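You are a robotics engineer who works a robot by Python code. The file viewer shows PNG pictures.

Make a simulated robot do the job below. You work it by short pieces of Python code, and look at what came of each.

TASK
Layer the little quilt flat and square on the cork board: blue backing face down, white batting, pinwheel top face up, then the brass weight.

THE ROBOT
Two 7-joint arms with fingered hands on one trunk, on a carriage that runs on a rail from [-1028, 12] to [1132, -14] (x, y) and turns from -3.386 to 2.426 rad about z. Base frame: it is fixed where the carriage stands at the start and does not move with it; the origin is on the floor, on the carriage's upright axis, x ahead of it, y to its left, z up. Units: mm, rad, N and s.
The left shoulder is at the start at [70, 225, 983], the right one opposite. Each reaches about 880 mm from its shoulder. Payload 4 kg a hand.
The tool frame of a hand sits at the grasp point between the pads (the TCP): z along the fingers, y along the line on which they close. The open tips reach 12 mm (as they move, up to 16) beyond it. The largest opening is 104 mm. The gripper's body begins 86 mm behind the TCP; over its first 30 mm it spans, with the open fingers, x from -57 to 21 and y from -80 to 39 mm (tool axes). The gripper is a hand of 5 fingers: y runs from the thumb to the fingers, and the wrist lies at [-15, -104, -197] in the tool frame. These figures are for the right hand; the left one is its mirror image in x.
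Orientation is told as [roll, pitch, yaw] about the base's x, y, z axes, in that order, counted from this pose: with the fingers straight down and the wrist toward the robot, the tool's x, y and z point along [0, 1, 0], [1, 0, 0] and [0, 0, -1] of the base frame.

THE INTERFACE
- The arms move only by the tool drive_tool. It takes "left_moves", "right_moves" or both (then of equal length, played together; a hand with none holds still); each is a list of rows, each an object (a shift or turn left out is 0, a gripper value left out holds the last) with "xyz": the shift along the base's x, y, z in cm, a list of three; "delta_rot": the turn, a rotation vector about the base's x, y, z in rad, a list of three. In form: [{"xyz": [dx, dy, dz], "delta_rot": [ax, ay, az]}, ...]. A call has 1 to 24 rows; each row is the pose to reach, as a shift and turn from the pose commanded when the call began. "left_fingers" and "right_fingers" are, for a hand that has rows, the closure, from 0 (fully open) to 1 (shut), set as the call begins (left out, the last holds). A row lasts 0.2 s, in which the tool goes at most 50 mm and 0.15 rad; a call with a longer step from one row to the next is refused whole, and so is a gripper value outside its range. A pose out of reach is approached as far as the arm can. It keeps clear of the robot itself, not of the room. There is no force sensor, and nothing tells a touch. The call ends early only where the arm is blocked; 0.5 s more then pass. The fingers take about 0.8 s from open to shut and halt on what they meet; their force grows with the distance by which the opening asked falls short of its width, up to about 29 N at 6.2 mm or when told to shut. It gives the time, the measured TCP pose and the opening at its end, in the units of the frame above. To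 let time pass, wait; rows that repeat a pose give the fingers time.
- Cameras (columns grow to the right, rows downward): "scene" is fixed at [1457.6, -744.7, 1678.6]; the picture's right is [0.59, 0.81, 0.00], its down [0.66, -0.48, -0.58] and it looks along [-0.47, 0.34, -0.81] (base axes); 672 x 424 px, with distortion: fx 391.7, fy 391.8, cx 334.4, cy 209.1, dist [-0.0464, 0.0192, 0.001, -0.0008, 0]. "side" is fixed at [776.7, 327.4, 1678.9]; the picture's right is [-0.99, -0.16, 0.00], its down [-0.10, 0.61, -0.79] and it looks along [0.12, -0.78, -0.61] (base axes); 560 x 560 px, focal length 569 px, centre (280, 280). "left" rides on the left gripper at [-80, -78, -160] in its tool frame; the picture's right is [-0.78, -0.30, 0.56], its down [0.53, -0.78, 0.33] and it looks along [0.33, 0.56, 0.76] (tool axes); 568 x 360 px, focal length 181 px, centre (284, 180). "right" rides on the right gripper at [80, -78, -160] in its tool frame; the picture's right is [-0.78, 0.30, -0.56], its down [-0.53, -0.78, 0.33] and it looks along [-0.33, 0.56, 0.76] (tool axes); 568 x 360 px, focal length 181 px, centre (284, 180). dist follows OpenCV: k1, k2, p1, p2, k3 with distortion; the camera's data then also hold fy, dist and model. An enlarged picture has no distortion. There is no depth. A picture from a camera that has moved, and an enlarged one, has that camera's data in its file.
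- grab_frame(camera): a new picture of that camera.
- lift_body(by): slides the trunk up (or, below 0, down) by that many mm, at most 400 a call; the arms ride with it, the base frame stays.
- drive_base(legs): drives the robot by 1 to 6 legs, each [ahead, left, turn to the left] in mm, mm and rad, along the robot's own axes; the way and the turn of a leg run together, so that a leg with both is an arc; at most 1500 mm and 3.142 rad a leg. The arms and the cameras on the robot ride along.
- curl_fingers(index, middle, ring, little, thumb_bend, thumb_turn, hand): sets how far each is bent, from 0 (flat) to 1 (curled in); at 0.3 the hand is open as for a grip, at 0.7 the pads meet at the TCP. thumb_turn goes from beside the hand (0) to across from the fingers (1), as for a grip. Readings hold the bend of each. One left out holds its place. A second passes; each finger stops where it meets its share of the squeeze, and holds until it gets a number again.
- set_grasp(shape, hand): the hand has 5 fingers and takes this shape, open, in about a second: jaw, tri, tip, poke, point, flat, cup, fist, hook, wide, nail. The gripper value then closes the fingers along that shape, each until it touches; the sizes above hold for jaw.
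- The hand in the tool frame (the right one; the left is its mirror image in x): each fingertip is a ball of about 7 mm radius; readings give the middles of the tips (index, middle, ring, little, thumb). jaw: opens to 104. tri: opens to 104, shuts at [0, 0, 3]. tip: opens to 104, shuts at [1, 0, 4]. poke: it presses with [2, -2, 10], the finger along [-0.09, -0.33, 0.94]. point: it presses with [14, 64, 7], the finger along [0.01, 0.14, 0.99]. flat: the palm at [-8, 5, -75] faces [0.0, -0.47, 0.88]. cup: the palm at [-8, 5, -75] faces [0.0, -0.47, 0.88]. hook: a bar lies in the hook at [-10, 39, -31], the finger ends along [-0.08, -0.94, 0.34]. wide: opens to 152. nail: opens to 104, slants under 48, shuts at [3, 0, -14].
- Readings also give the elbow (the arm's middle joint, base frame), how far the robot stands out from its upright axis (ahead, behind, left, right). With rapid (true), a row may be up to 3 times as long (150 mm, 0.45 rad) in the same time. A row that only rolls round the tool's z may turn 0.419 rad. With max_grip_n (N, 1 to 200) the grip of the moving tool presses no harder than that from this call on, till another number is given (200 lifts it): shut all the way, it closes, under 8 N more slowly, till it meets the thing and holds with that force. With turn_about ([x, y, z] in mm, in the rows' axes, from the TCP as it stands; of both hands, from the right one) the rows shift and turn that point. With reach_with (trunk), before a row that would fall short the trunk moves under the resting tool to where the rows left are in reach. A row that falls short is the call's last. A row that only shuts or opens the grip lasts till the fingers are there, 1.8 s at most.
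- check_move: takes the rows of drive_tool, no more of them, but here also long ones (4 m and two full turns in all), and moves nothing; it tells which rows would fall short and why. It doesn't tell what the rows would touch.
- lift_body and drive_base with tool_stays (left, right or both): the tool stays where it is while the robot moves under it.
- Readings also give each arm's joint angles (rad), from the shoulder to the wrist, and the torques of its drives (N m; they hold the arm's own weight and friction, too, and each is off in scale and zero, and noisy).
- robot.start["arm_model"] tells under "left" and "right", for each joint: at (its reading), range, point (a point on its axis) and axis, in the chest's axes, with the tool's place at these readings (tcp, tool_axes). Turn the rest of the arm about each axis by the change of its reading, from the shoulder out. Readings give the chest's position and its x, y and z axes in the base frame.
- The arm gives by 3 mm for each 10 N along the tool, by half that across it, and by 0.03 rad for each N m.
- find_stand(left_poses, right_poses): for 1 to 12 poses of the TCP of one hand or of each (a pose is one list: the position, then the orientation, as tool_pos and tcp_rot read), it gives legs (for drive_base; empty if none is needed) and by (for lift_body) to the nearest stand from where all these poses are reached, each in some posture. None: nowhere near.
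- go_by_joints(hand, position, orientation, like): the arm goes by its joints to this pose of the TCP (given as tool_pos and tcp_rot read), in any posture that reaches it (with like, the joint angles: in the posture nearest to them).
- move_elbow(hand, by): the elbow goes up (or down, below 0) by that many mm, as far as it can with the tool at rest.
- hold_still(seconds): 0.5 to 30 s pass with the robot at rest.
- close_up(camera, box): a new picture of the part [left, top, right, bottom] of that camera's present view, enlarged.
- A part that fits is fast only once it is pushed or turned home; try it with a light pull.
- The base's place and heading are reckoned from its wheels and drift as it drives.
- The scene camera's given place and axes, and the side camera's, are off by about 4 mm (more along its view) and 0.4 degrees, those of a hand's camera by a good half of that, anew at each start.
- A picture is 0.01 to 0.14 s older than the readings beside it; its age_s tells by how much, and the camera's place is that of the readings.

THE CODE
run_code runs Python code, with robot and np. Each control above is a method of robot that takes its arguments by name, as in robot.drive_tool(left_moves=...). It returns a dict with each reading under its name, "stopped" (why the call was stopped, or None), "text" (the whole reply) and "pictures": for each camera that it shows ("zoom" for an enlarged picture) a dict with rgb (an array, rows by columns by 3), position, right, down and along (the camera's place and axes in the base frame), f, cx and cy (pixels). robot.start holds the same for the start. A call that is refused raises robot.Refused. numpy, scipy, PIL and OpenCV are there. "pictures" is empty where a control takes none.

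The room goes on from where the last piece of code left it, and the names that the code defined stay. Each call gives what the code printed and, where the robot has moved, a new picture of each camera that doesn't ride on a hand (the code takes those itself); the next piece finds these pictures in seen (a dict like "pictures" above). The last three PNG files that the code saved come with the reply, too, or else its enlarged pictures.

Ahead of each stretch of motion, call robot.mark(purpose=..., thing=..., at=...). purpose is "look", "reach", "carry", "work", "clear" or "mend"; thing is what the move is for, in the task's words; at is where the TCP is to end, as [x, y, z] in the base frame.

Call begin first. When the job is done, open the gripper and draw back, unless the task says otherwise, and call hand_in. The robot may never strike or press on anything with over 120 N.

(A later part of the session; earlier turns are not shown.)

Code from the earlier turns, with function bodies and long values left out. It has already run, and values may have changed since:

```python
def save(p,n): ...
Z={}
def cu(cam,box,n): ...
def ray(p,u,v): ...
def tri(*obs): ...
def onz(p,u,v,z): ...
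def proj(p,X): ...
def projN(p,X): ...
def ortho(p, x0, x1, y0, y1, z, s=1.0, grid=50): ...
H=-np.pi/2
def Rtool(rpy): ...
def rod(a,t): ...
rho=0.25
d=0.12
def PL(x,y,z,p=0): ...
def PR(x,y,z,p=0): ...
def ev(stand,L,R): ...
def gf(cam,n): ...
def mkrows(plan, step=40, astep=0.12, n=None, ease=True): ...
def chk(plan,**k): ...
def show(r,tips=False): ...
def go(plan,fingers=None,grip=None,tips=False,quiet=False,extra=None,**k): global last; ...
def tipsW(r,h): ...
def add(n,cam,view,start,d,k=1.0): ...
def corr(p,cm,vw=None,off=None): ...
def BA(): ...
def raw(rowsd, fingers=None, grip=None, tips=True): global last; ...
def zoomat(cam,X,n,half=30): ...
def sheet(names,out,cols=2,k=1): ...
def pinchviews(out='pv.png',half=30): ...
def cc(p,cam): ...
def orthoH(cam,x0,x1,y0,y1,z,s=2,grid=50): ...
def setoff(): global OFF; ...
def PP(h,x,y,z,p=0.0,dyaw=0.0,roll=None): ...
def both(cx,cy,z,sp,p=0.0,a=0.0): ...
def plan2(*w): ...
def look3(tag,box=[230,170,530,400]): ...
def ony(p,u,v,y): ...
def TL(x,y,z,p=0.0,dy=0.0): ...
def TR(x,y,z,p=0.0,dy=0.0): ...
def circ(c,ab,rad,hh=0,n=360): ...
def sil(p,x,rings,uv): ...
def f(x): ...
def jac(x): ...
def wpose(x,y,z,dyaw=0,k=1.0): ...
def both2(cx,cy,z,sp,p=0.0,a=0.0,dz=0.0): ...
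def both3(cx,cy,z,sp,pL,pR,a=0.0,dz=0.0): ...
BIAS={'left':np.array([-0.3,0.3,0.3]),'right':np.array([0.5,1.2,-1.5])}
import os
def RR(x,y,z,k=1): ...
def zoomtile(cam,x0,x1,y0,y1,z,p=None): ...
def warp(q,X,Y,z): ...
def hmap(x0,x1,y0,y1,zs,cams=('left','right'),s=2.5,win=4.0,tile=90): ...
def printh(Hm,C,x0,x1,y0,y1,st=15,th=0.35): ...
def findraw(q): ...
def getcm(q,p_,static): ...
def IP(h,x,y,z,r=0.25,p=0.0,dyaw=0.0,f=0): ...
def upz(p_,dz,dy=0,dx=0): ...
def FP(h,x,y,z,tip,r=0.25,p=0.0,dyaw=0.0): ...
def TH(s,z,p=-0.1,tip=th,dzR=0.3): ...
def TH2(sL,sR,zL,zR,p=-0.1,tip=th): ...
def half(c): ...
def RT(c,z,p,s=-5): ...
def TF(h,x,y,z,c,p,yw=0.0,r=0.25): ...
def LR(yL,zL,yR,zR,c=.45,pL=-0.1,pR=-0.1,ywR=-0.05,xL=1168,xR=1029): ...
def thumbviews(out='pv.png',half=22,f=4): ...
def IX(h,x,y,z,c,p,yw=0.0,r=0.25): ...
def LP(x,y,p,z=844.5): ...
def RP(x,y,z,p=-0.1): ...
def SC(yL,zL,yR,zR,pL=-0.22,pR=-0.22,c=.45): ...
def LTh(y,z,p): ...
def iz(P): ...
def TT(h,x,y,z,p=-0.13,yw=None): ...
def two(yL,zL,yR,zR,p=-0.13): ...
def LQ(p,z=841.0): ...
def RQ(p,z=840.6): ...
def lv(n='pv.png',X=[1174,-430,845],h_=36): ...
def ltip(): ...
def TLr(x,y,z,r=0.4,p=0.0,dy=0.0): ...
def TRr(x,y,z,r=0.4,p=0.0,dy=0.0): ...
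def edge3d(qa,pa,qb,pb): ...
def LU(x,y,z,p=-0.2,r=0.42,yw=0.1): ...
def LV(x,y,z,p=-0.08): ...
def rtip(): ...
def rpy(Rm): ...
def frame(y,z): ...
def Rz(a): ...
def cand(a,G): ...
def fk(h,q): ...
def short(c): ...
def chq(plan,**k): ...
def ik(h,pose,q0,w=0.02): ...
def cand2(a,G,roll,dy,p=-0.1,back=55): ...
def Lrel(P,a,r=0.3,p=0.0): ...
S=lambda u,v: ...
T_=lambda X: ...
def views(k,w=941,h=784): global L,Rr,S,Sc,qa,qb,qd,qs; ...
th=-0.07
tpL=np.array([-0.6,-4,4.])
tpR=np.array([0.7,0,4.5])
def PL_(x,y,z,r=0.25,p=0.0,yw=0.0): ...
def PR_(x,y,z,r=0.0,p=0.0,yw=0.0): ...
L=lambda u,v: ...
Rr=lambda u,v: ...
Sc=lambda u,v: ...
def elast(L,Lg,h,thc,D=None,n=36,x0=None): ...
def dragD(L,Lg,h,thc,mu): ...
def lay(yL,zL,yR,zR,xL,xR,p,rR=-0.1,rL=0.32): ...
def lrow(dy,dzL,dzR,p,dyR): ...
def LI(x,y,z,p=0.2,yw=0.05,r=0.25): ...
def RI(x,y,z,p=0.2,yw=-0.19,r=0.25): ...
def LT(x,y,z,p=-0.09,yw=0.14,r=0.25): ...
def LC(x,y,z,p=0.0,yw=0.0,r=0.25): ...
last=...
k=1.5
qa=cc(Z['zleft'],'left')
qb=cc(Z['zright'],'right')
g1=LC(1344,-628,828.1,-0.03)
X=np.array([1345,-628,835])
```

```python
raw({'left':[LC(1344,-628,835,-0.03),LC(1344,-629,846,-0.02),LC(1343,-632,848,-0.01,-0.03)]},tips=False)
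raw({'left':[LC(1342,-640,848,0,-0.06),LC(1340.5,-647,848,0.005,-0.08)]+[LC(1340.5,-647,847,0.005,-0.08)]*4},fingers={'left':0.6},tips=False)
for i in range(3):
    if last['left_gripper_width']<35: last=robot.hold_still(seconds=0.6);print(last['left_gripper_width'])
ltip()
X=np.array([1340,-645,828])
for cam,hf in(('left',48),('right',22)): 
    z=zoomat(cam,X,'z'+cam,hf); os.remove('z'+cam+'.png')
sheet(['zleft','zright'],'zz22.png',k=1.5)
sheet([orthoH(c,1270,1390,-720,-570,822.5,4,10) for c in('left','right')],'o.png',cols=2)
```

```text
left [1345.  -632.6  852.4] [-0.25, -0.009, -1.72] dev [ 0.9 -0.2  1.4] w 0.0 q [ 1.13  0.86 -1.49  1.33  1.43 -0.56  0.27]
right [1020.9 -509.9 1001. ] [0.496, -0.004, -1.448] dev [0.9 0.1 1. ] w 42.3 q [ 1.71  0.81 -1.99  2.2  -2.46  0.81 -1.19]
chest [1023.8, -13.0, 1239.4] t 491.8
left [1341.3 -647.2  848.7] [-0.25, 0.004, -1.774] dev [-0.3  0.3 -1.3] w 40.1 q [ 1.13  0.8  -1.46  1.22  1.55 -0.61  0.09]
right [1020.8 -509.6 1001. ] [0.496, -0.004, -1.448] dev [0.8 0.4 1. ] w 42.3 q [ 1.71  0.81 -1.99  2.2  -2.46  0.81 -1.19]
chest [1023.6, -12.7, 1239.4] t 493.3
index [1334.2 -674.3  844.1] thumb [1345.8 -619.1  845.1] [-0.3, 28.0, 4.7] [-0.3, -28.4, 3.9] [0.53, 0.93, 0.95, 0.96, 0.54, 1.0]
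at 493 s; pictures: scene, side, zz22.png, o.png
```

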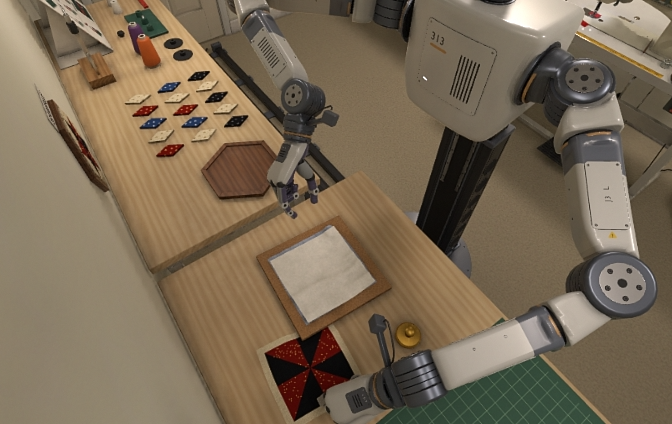

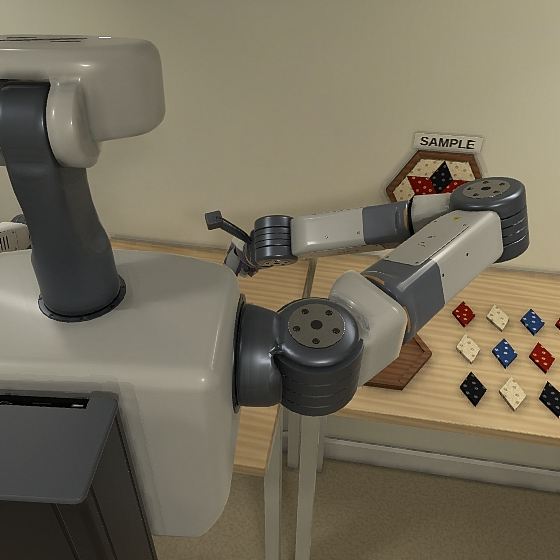

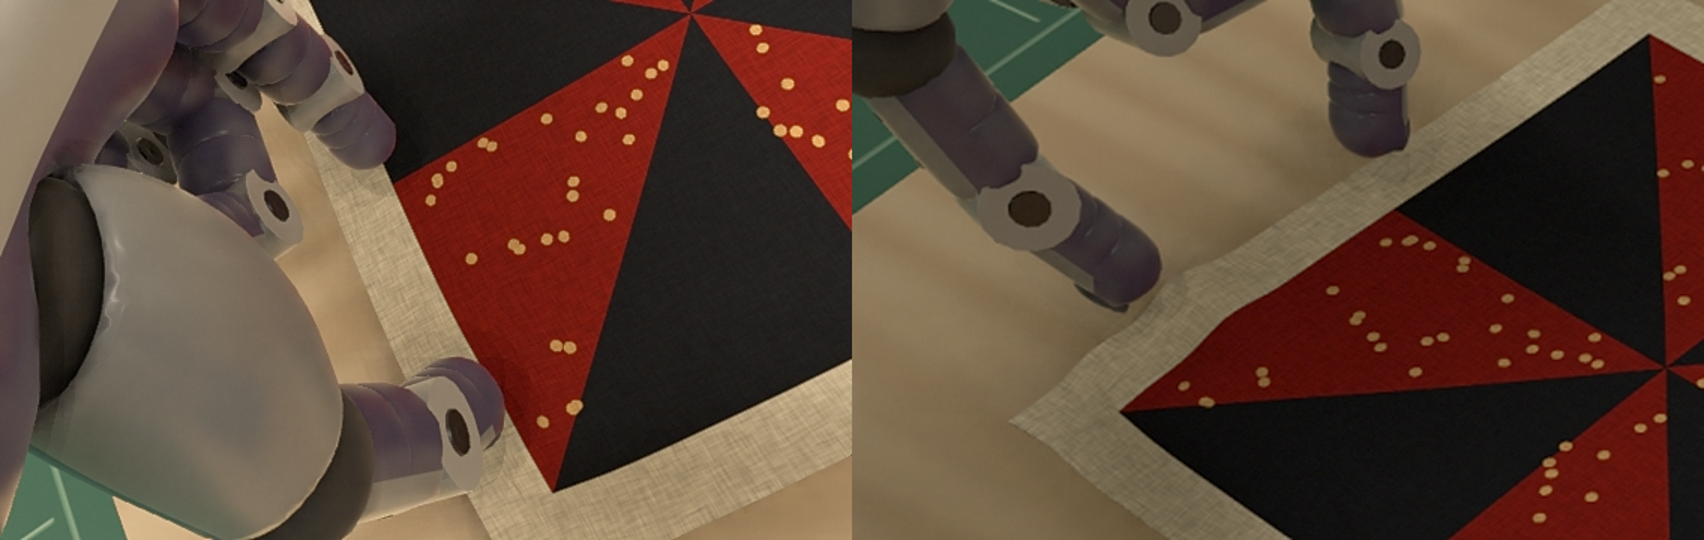

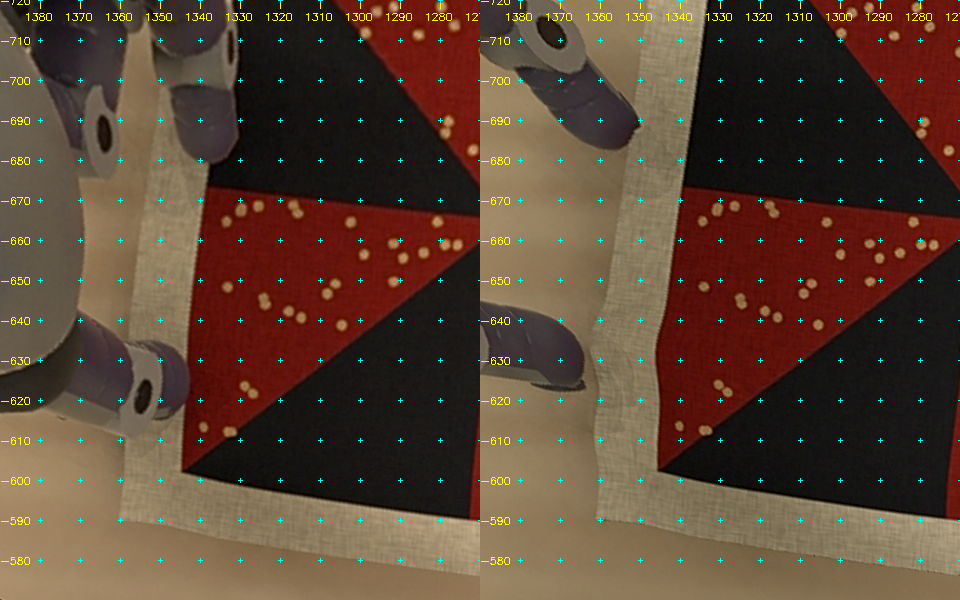

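```python
print(BIAS,d,H,th,rho,tpL,tpR)
gf('scene','s0');gf('side','d0');gf('left','l0')
ltip();rtip()
print(last['left_tool_pos'],last['left_tcp_rot'],last['right_tool_pos'],last['right_tcp_rot'])
```

```text
{'left': array([-0.3,  0.3,  0.3]), 'right': array([ 0.5,  1.2, -1.5])} 0.12 -1.5707963267948966 -0.07 0.25 [-0.6 -4.   4. ] [0.7 0.  4.5]
index [1334.2 -674.3  844.1] thumb [1345.8 -619.1  845.1] [-0.3, 28.0, 4.7] [-0.3, -28.4, 3.9] [0.53, 0.93, 0.95, 0.96, 0.54, 1.0]
R index [1025.6 -537.8  998. ] thumb [1018.6 -480.2  998.4] [-0.3, 28.6, 3.4] [0.1, -29.5, 2.9] [0.54, 0.93, 0.95, 0.96, 0.55, 1.0]
[1341.3, -647.2, 848.7] [-0.25, 0.004, -1.774] [1020.8, -509.6, 1001.0] [0.496, -0.004, -1.448]
at 493 s; pictures: s0.png, d0.png, l0.png
```

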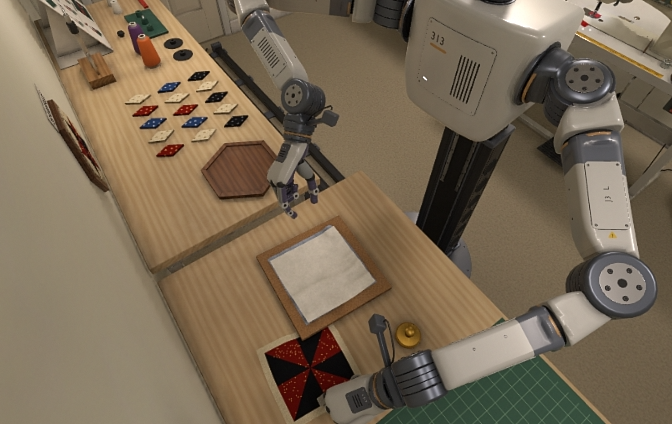

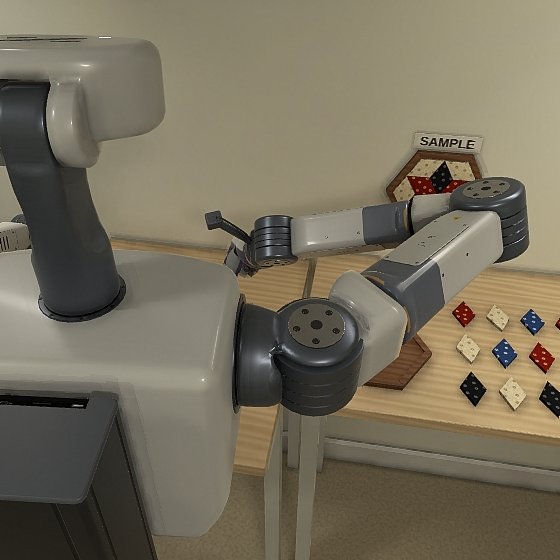

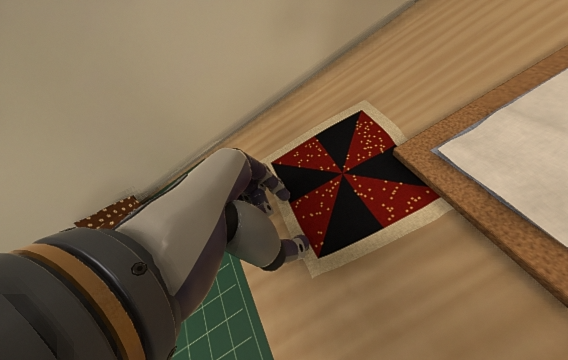

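```python
a=orthoH('scene',1140,1400,-800,-550,823,3,20);b=orthoH('left',1140,1400,-800,-550,823,3,20)
sheet([a,b],'o.png',k=1.1)
zoomat('left',[1345,-620,823],'zleft',45)
```

```text
at 493 s; pictures: o.png, zleft.png
```

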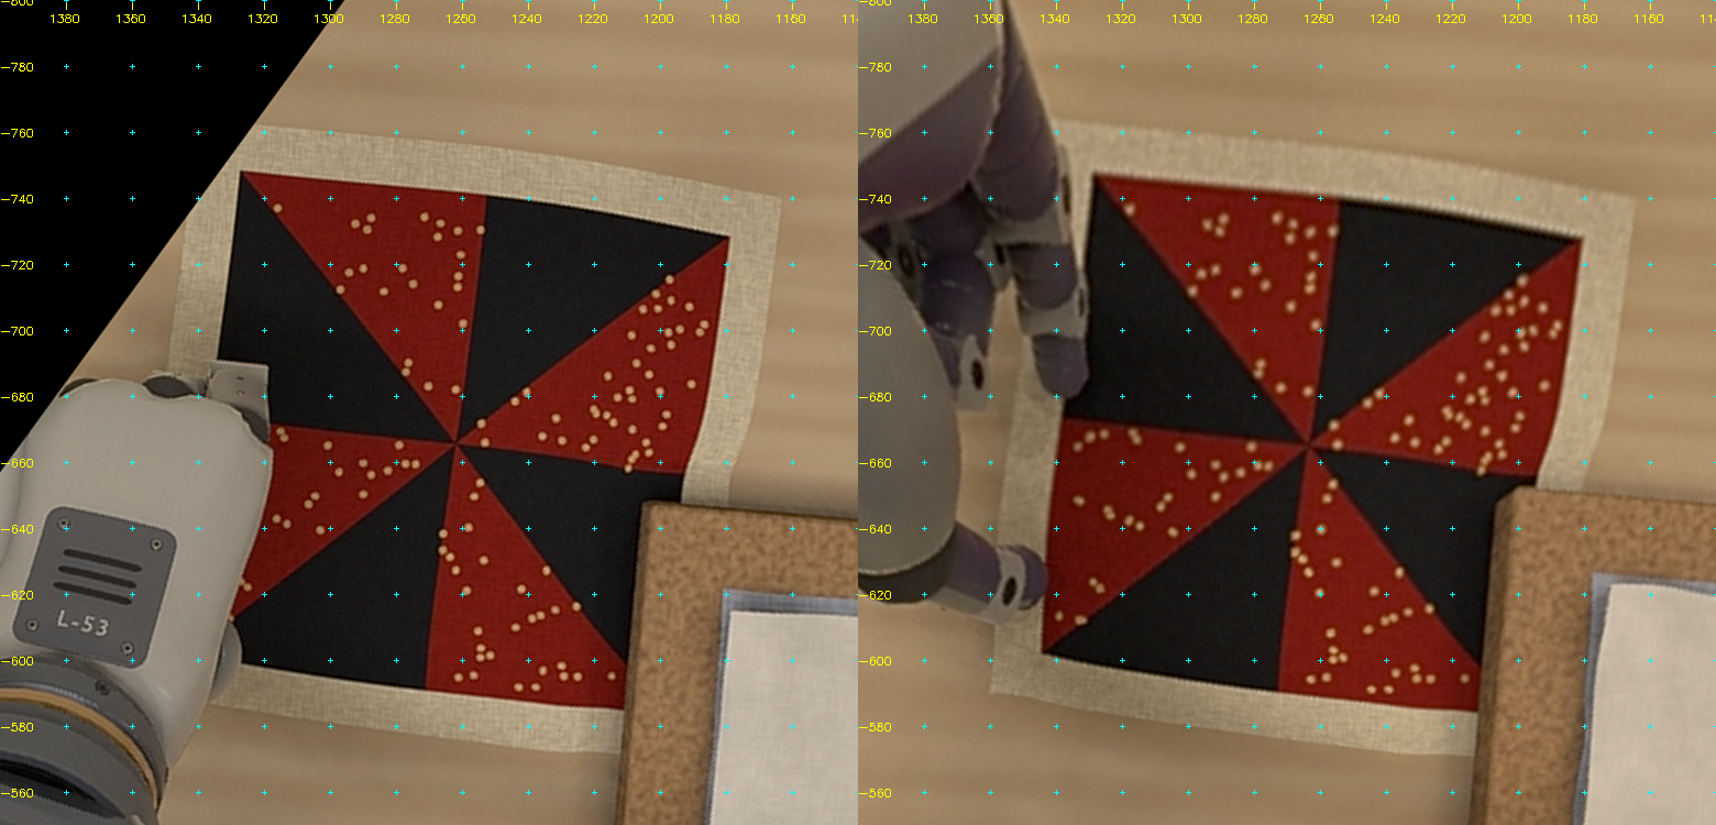

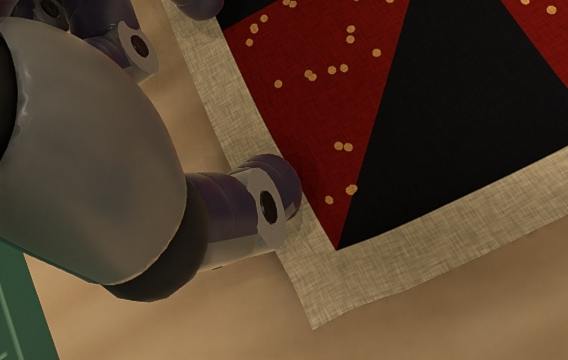

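```python
robot.mark(purpose='reach',thing='pinwheel top',at=[1342,-624,829])
r=go({'left':[LC(1341.5,-626,838,0.012,-0.08),LC(1342,-624,831,0.012,-0.08),LC(1342,-624,825.5,0.012,-0.08)]},step=14,tips=True)
ltip()
zoomat('left',[1343,-625,826],'zleft',45)
```

```text
left [1343.3 -625.   831.6] [-0.252, 0.004, -1.767] dev [ 0.2 -0.5  3.1] w 41.3 q [ 1.1   0.84 -1.5   1.28  1.53 -0.55  0.13]
   tool [[0.4, 27.1, 4.2], [9.5, -3.7, -47.1], [24.5, -7.2, -56.4], [37.3, -7.6, -61.8], [-0.3, -28.4, 3.9]] bend [0.54, 0.93, 0.95, 0.96, 0.54, 1.0]
   index [1337.4 -651.4  827.3] thumb [1347.6 -596.9  828. ] others z [874.9 880.1 882.2] tau [10.02 -0.37  6.03  1.22 -0.1   0.37 -0.25]
right [1020.1 -508.7 1001. ] [0.496, -0.004, -1.448] dev [0.1 1.3 1. ] w 42.3 q [ 1.71  0.81 -1.99  2.2  -2.46  0.81 -1.18]
   tool [[-0.3, 28.6, 3.4], [-8.7, -3.3, -46.6], [-25.4, -7.4, -55.8], [-36.5, -7.6, -62.8], [0.1, -29.5, 2.9]] bend [0.54, 0.93, 0.95, 0.96, 0.55, 1.0]
   index [1024.9 -536.9  998. ] thumb [1017.9 -479.3  998.4] others z [1037.8 1038.  1038.8] tau [11.49 -1.36  6.15  0.08 -0.66 -0.13  0.  ]
chest [1024.9, -10.1, 1240.7] t 494.6
index [1337.4 -651.4  827.3] thumb [1347.6 -596.9  828. ] [0.4, 27.1, 4.2] [-0.3, -28.4, 3.9] [0.54, 0.93, 0.95, 0.96, 0.54, 1.0]
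at 495 s; pictures: scene, side, zleft.png
```

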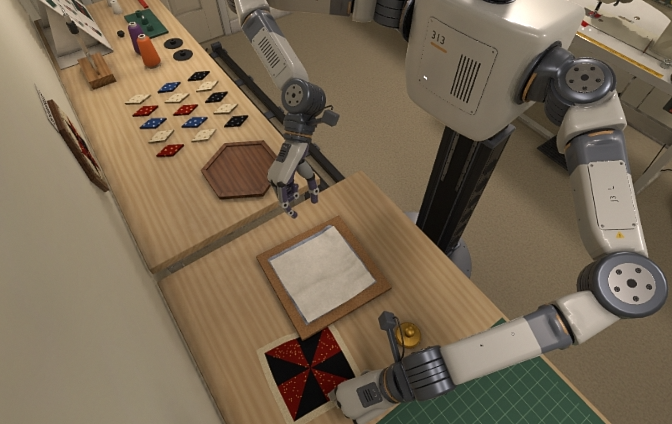

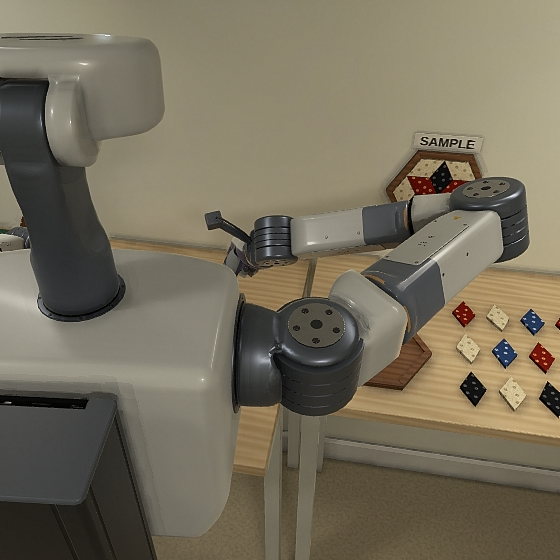

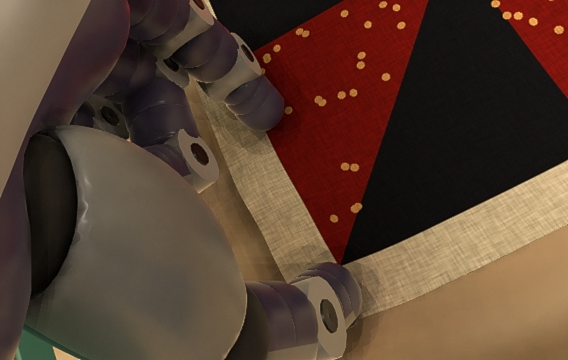

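```python
r=go({'left':[LC(1342,-624,825.8,0.012,-0.08)]},fingers={'left':0.82},n=3,tips=False,quiet=True)
ltip();print(r['left_gripper_width'])
zoomat('left',[1343,-625,830],'zleft',45)
```

```text
index [1337.8 -630.3  828.1] thumb [1342.4 -615.   829. ] [-2.6, 7.1, 1.8] [-1.3, -8.8, 0.8] [0.71, 1.0, 1.0, 1.0, 0.65, 1.0]
15.1
at 497 s; pictures: scene, side, zleft.png
```

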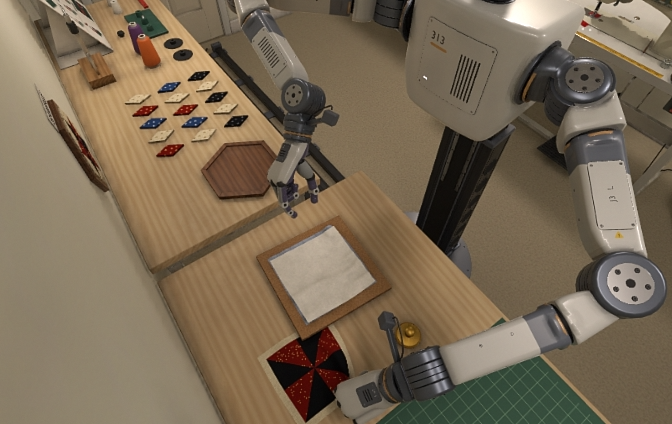

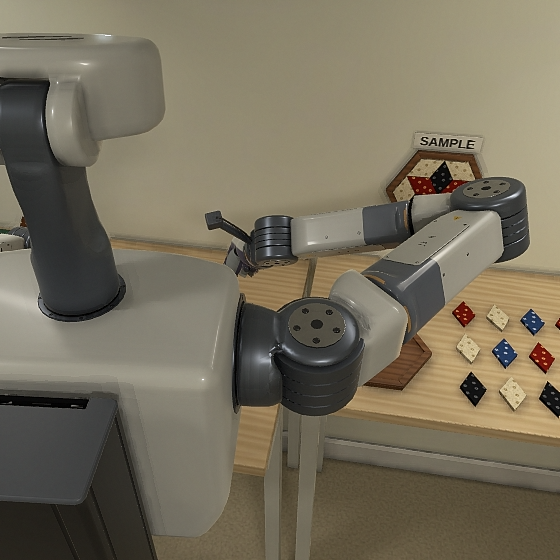

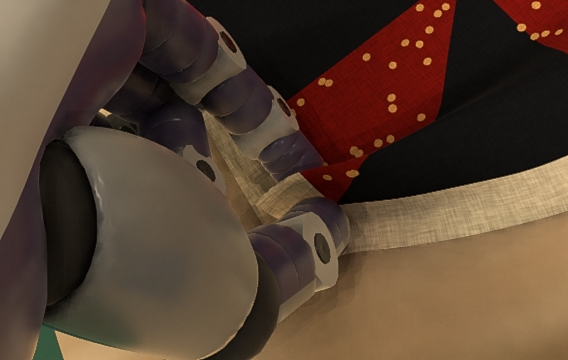

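```python
p0=LC(1342,-624,825.8,0.012,-0.08)
r=raw({'left':[p0,p0,p0,p0,LC(1342,-624,828,0.012,-0.08),LC(1341.5,-624,832,0.012,-0.08),LC(1340,-624,839,0.012,-0.08),LC(1338,-624,848,0.012,-0.08),LC(1335,-624,858,0.012,-0.08)]},fingers={'left':1.0})
ltip()
zoomat('left',[1330,-630,845],'zleft',70);gf('left','l0')
```

```text
left [1336.9 -623.8  860.8] [-0.251, 0.013, -1.771] dev [ 0.8  0.7 -0.2] w 7.6 q [ 1.15  0.87 -1.49  1.35  1.48 -0.61  0.21]
   tool [[-0.9, 7.1, 2.5], [8.4, -2.5, -57.4], [25.2, -5.0, -64.2], [36.7, -5.2, -69.2], [-0.5, -7.9, 2.1]] bend [0.7, 0.99, 1.0, 1.0, 0.68, 1.0]
   index [1334.  -630.4  858.5] thumb [1337.5 -615.8  859. ] others z [914.3 916.8 918.8] tau [13.69 -0.02  9.21  0.74  0.09  1.15 -0.26]
right [1019.7 -509.  1001.3] [0.496, -0.004, -1.448] dev [-0.3  1.   1.3] w 42.3 q [ 1.71  0.81 -1.99  2.2  -2.46  0.81 -1.18]
   tool [[-0.3, 28.6, 3.4], [-8.7, -3.3, -46.6], [-25.4, -7.4, -55.8], [-36.5, -7.6, -62.8], [0.1, -29.5, 2.9]] bend [0.54, 0.93, 0.95, 0.96, 0.55, 1.0]
   index [1024.5 -537.2  998.3] thumb [1017.5 -479.6  998.7] others z [1038.1 1038.3 1039.1] tau [11.6  -0.88  6.31  0.17 -0.64 -0.12 -0.02]
chest [1024.5, -12.3, 1241.0] t 500.2
index [1334.  -630.4  858.5] thumb [1337.5 -615.8  859. ] [-0.9, 7.1, 2.5] [-0.5, -7.9, 2.1] [0.7, 0.99, 1.0, 1.0, 0.68, 1.0]
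at 501 s; pictures: scene, side, zleft.png, l0.png
```

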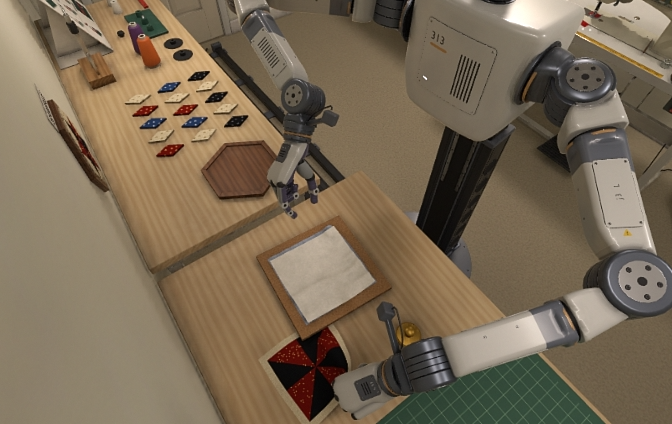

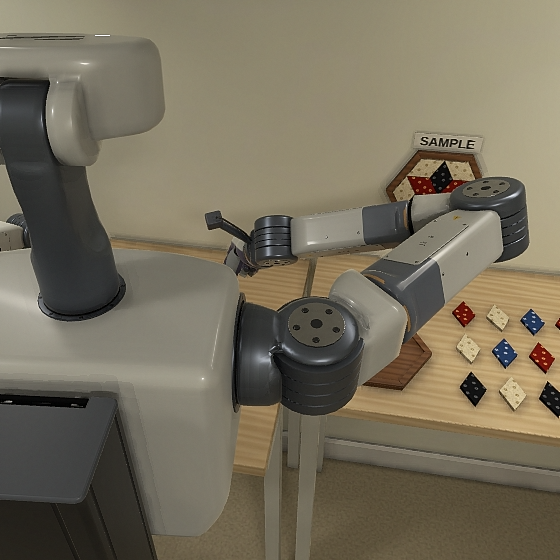

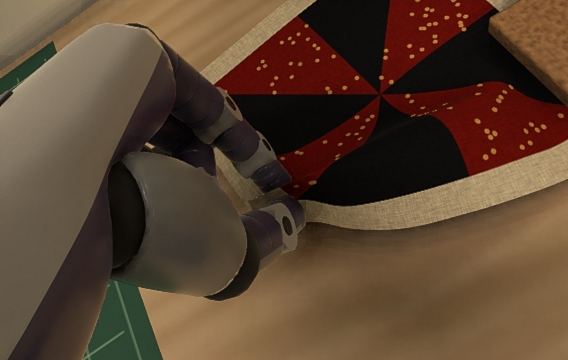

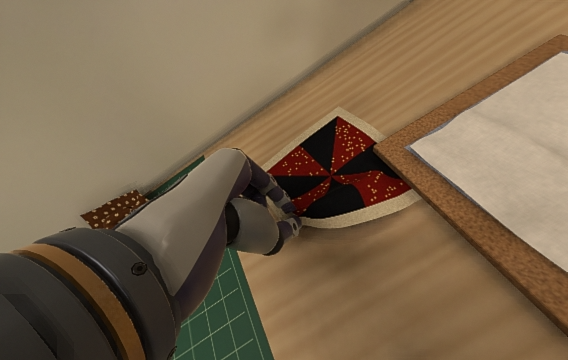

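```python
B0=orthoH('scene',950,1260,-680,-370,832,3,20)
robot.mark(purpose='carry',thing='pinwheel top',at=[1262,-628,985])
r=go({'left':[LC(1316,-623,893,0.012,-0.06),LC(1288,-622,922,0.012,-0.03),LC(1266,-622,945,0.012,0.0),LC(1260,-624,965,0.012,0.0),LC(1262,-628,985,0.012,0.0)]},step=14)
B1=orthoH('scene',950,1260,-680,-370,832,3,20)
sheet([B0,B1],'o.png',k=1.0)
gf('left','l0');gf('right','r0');ltip()
```

```text
left [1262.2 -628.5  987.9] [-0.25, 0.01, -1.693] dev [-0.9 -0.1 -0.1] w 5.8 q [ 1.36  0.84 -1.46  1.61  1.25 -0.87  0.7 ]
right [1019.6 -509.  1000.8] [0.496, -0.004, -1.448] dev [-0.4  1.   0.8] w 42.3 q [ 1.71  0.81 -1.99  2.2  -2.46  0.81 -1.19]
chest [1023.4, -12.2, 1239.7] t 508.1
index [1258.5 -633.6  984.9] thumb [1262.2 -620.5  986.1] [-2.2, 5.5, 3.6] [-0.5, -7.9, 2.1] [0.7, 1.0, 1.0, 1.0, 0.68, 1.0]
at 511 s; pictures: scene, side, o.png, l0.png, r0.png
```

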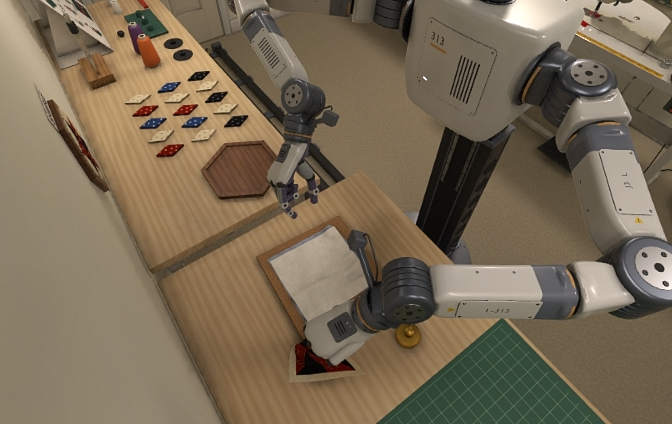

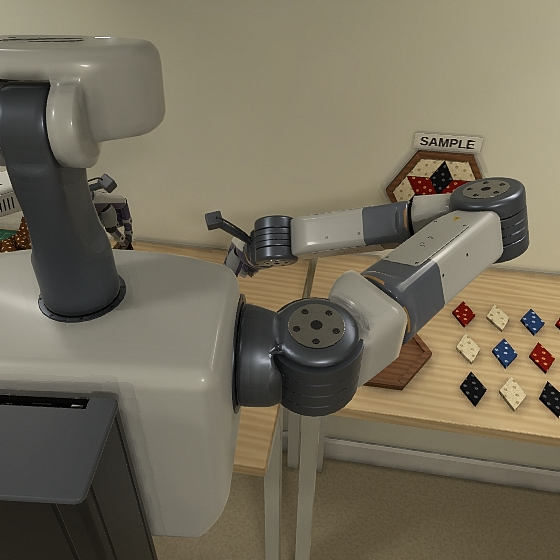

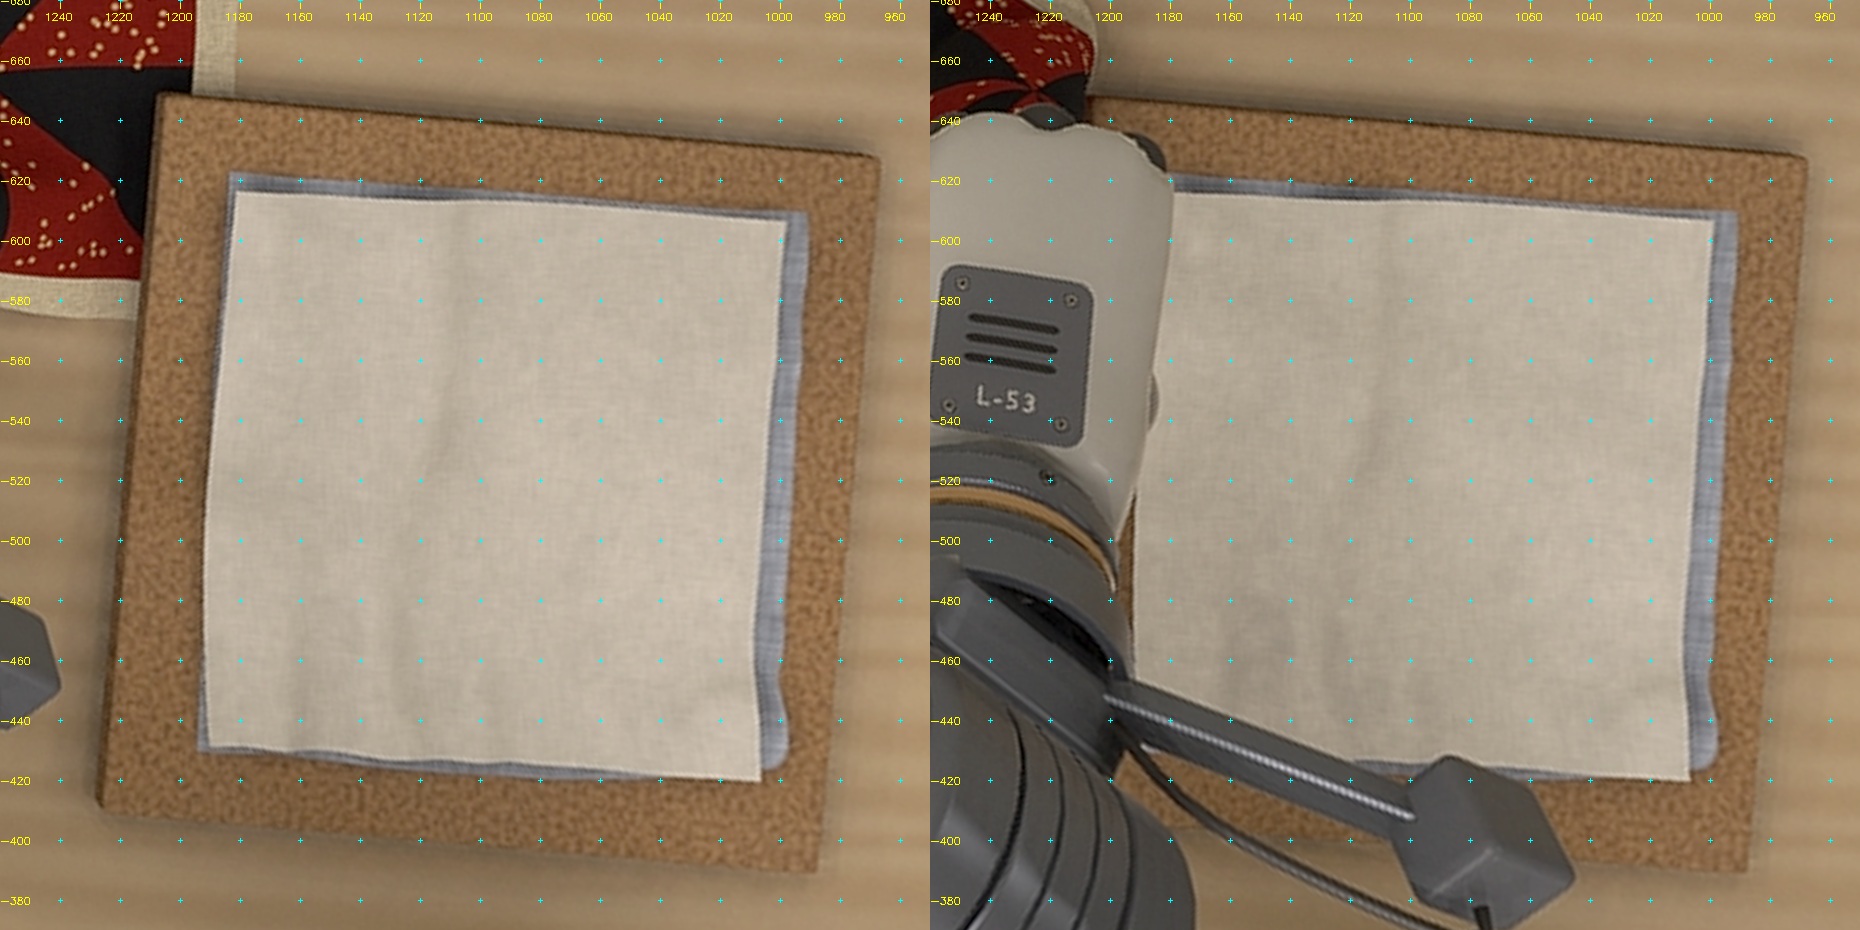

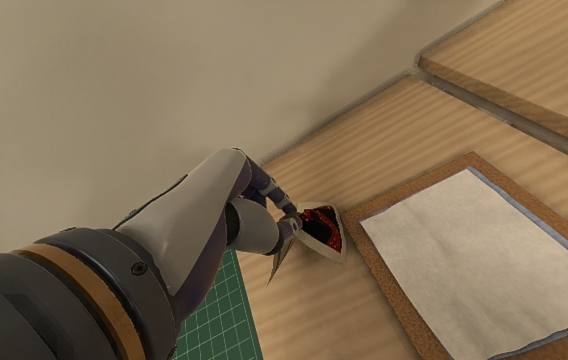

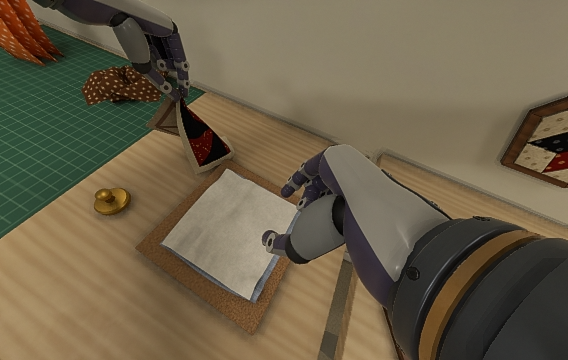

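```python
def look4(X,hl=60,hr=60,hs=60,hd=50,k=1.4):
    import os
    for c,h in (('left',hl),('right',hr),('scene',hs),('side',hd)):
        zoomat(c,X,'z'+c,h);os.remove('z'+c+'.png')
    sheet(['zleft','zright','zscene','zside'],'v.png',k=k)
    print([Z['z'+c]['rgb'].shape for c in ('left','right','scene','side')])
look4([1262,-628,915])
```

```text
[(360, 568, 3), (360, 568, 3), (422, 672, 3), (560, 560, 3)]
at 517 s; pictures: v.png
```

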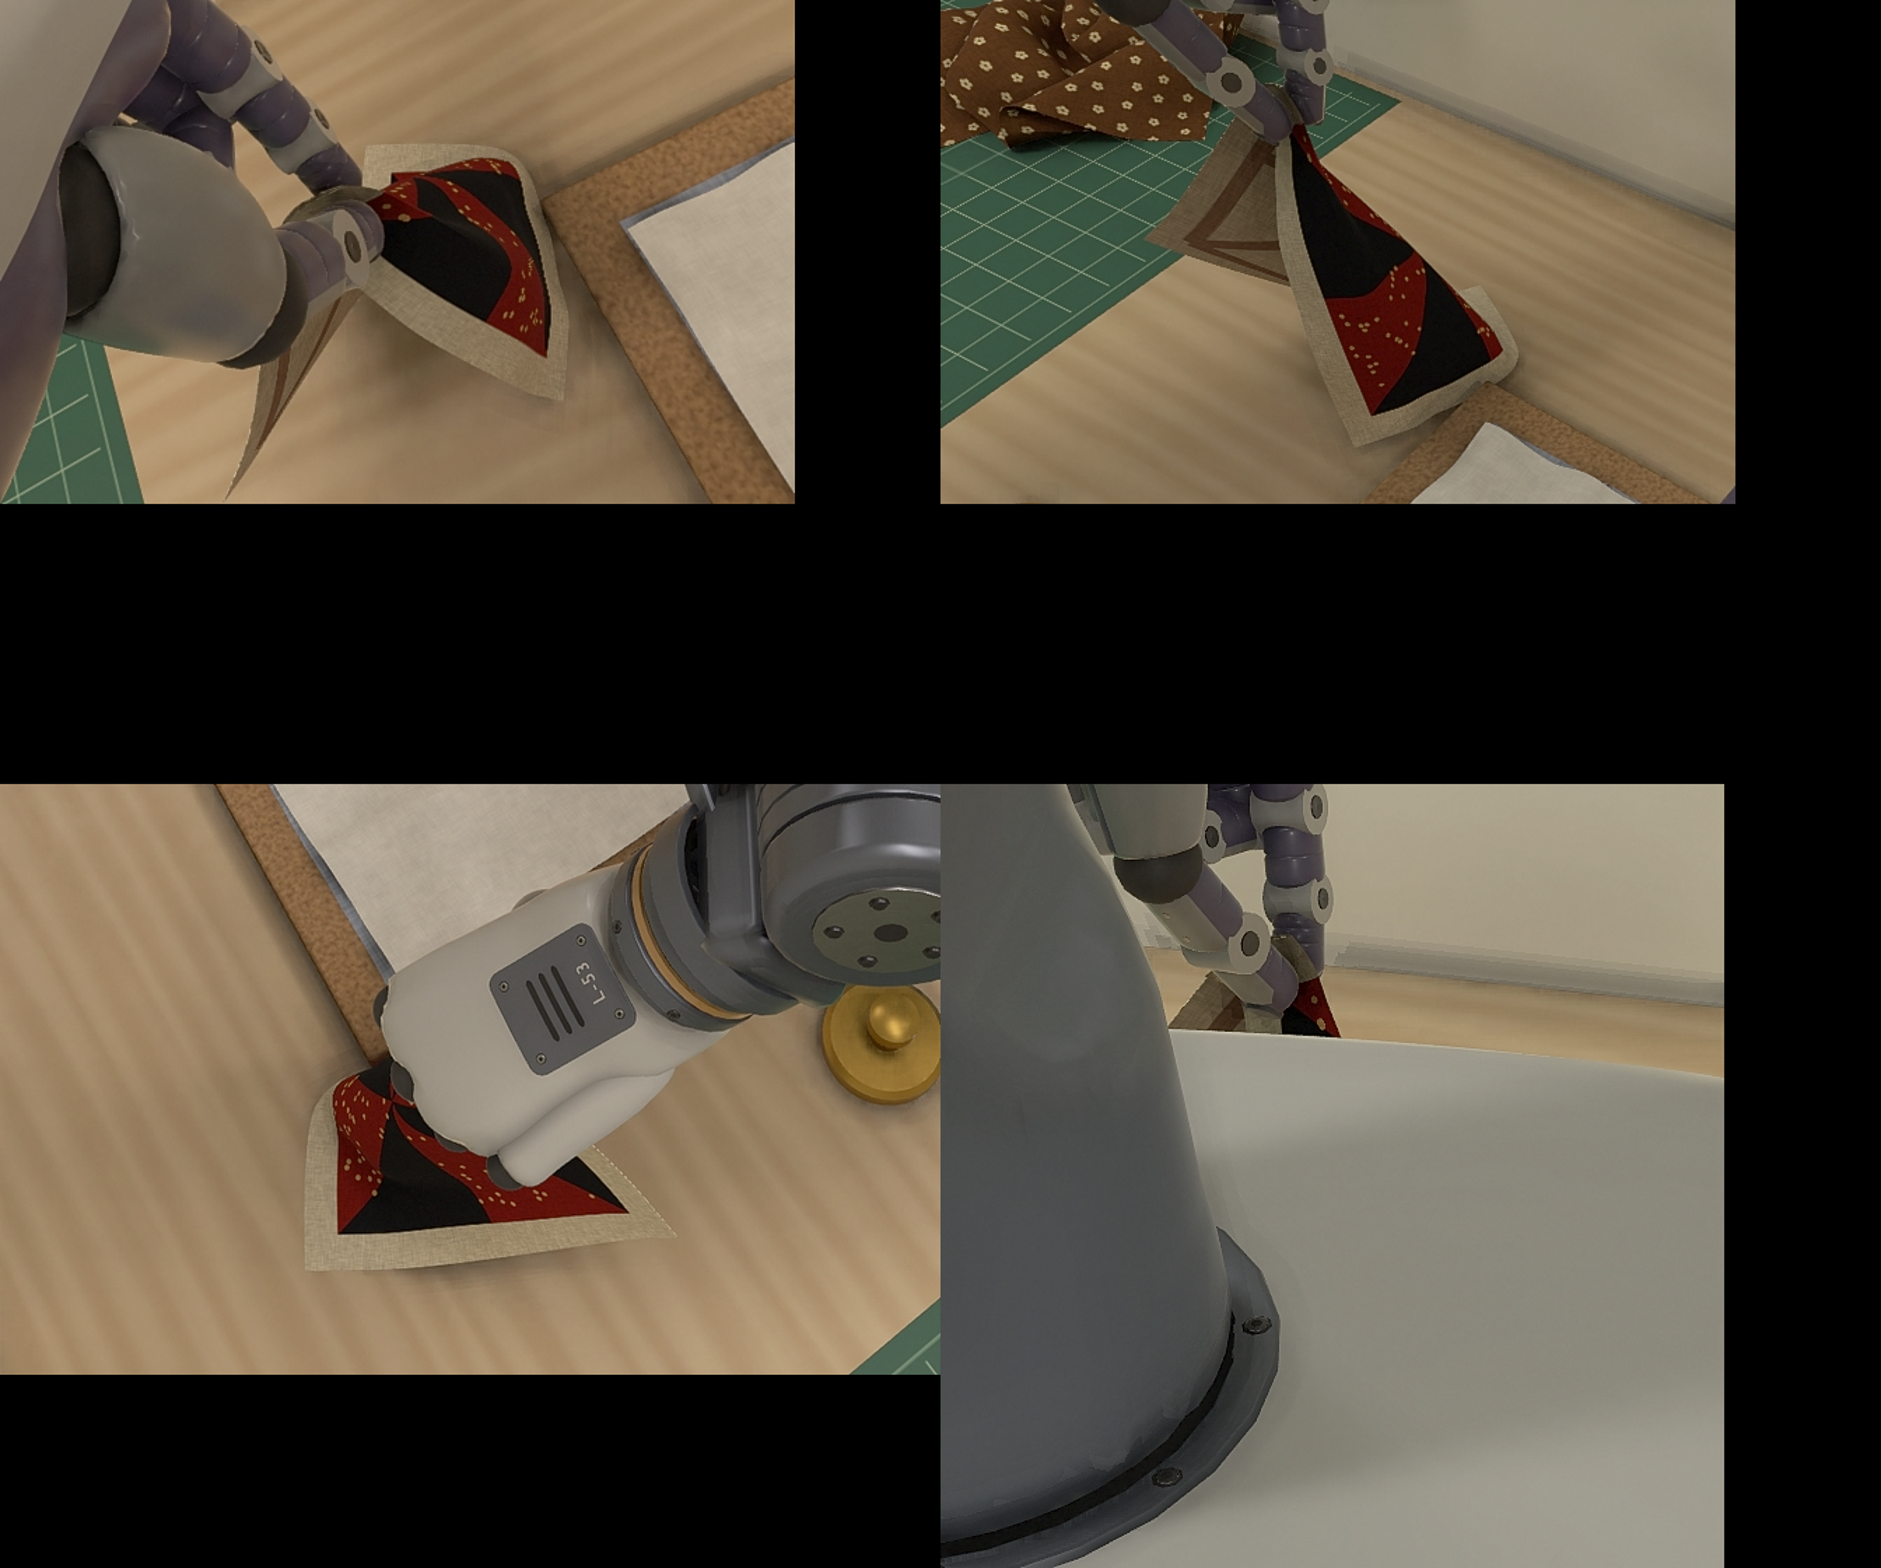

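```python
views(1.4)
print('NR',tri(L(562,401),Rr(1357,446)))
print('NRin',tri(L(547,357),Rr(1371,415)))
print('FL',tri(L(226,500),Rr(1146,238),Sc(676,1236)))
print('FR',tri(L(366,146),Rr(1479,287),Sc(305,1270)))
print('midN',tri(L(487,320),Rr(1323,298)))
print('midR',tri(L(545,300),Rr(1494,357)))
for yw in (0.0,0.3,0.5,0.7):
    print(yw,chq({'left':[LC(1255,-635,1080,0.012,yw/2),LC(1240,-645,1200,0.012,yw)]}))
```

```text
NR (array([1246. , -579. ,  825.3]), [0.8, 0.8])
NRin (array([1242.1, -592.4,  840.4]), [0.1, 0.1])
FL (array([1353.7, -596.1,  903.6]), [1.5, 0.1, 1.5])
FR (array([1262.5, -716. ,  822.8]), [1.7, 1.3, 2.4])
midN (array([1250.8, -600.1,  913.5]), [0.0, 0.0])
midR (array([1216.1, -627.9,  852.9]), [24.8, 24.8])
0.0 every row is in reach
0.3 every row is in reach
0.5 every row is in reach
0.7 every row is in reach
at 520 s; pictures: scene, side
```

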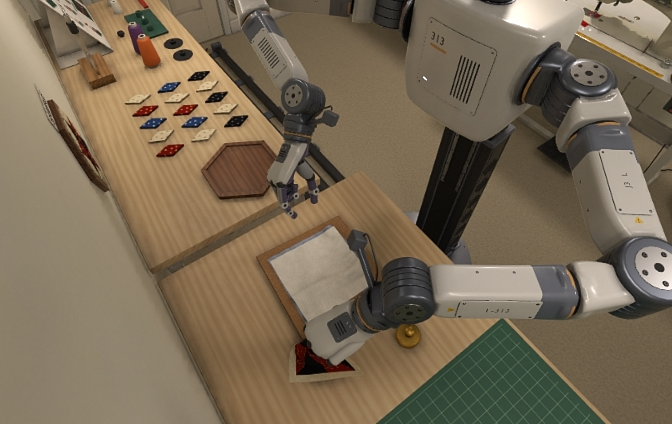

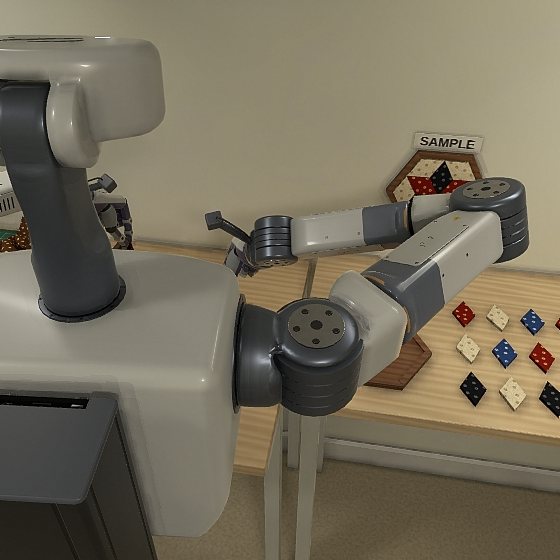

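```python
plan={'left':[LC(1258,-634,1080,0.012,0.15),LC(1240,-645,1210,0.012,0.45)],'right':[TRr(1040,-520,1040,0.7,0,-0.12),TRr(1075,-535,1085,0.95,0,-0.3)]}
t=chq(plan,step=25);print(t)
if t.startswith('every'):
    robot.mark(purpose='carry',thing='pinwheel top',at=[1240,-645,1210])
    r=go(plan,step=25)
    print(r['left_elbow'] if 'left_elbow' in r else [k for k in r if 'elbow' in k])
    robot.hold_still(seconds=0.5) if False else None
    look4([1235,-635,1110],hl=75,hr=85,hs=70,hd=70)
    gf('left','l0');gf('right','r0');ltip()
```

```text
every row is in reach
left [1241.7 -643.8 1212.3] [-0.249, 0.013, -1.24] dev [ 0.6  1.3 -0.7] w 4.0 q [ 1.79  0.68 -1.4   1.57  1.26 -1.41  1.21]
right [1073.9 -533.9 1084.4] [0.946, 0.001, -1.75] dev [-1.1  1.1 -0.6] w 42.3 q [ 1.55  0.78 -1.72  2.24 -2.73  0.94 -0.63]
chest [1024.4, -11.8, 1236.2] t 526.4
[1477.2, -310.1, 1300.4]
[(360, 568, 3), (360, 568, 3), (422, 672, 3), (560, 560, 3)]
index [1242.3 -650.4 1209.9] thumb [1238.4 -635.9 1210.3] [-1.0, 6.5, 2.6] [0.0, -8.5, 2.2] [0.7, 0.99, 1.0, 1.0, 0.68, 1.0]
at 527 s; pictures: scene, side, v.png, l0.png, r0.png
```

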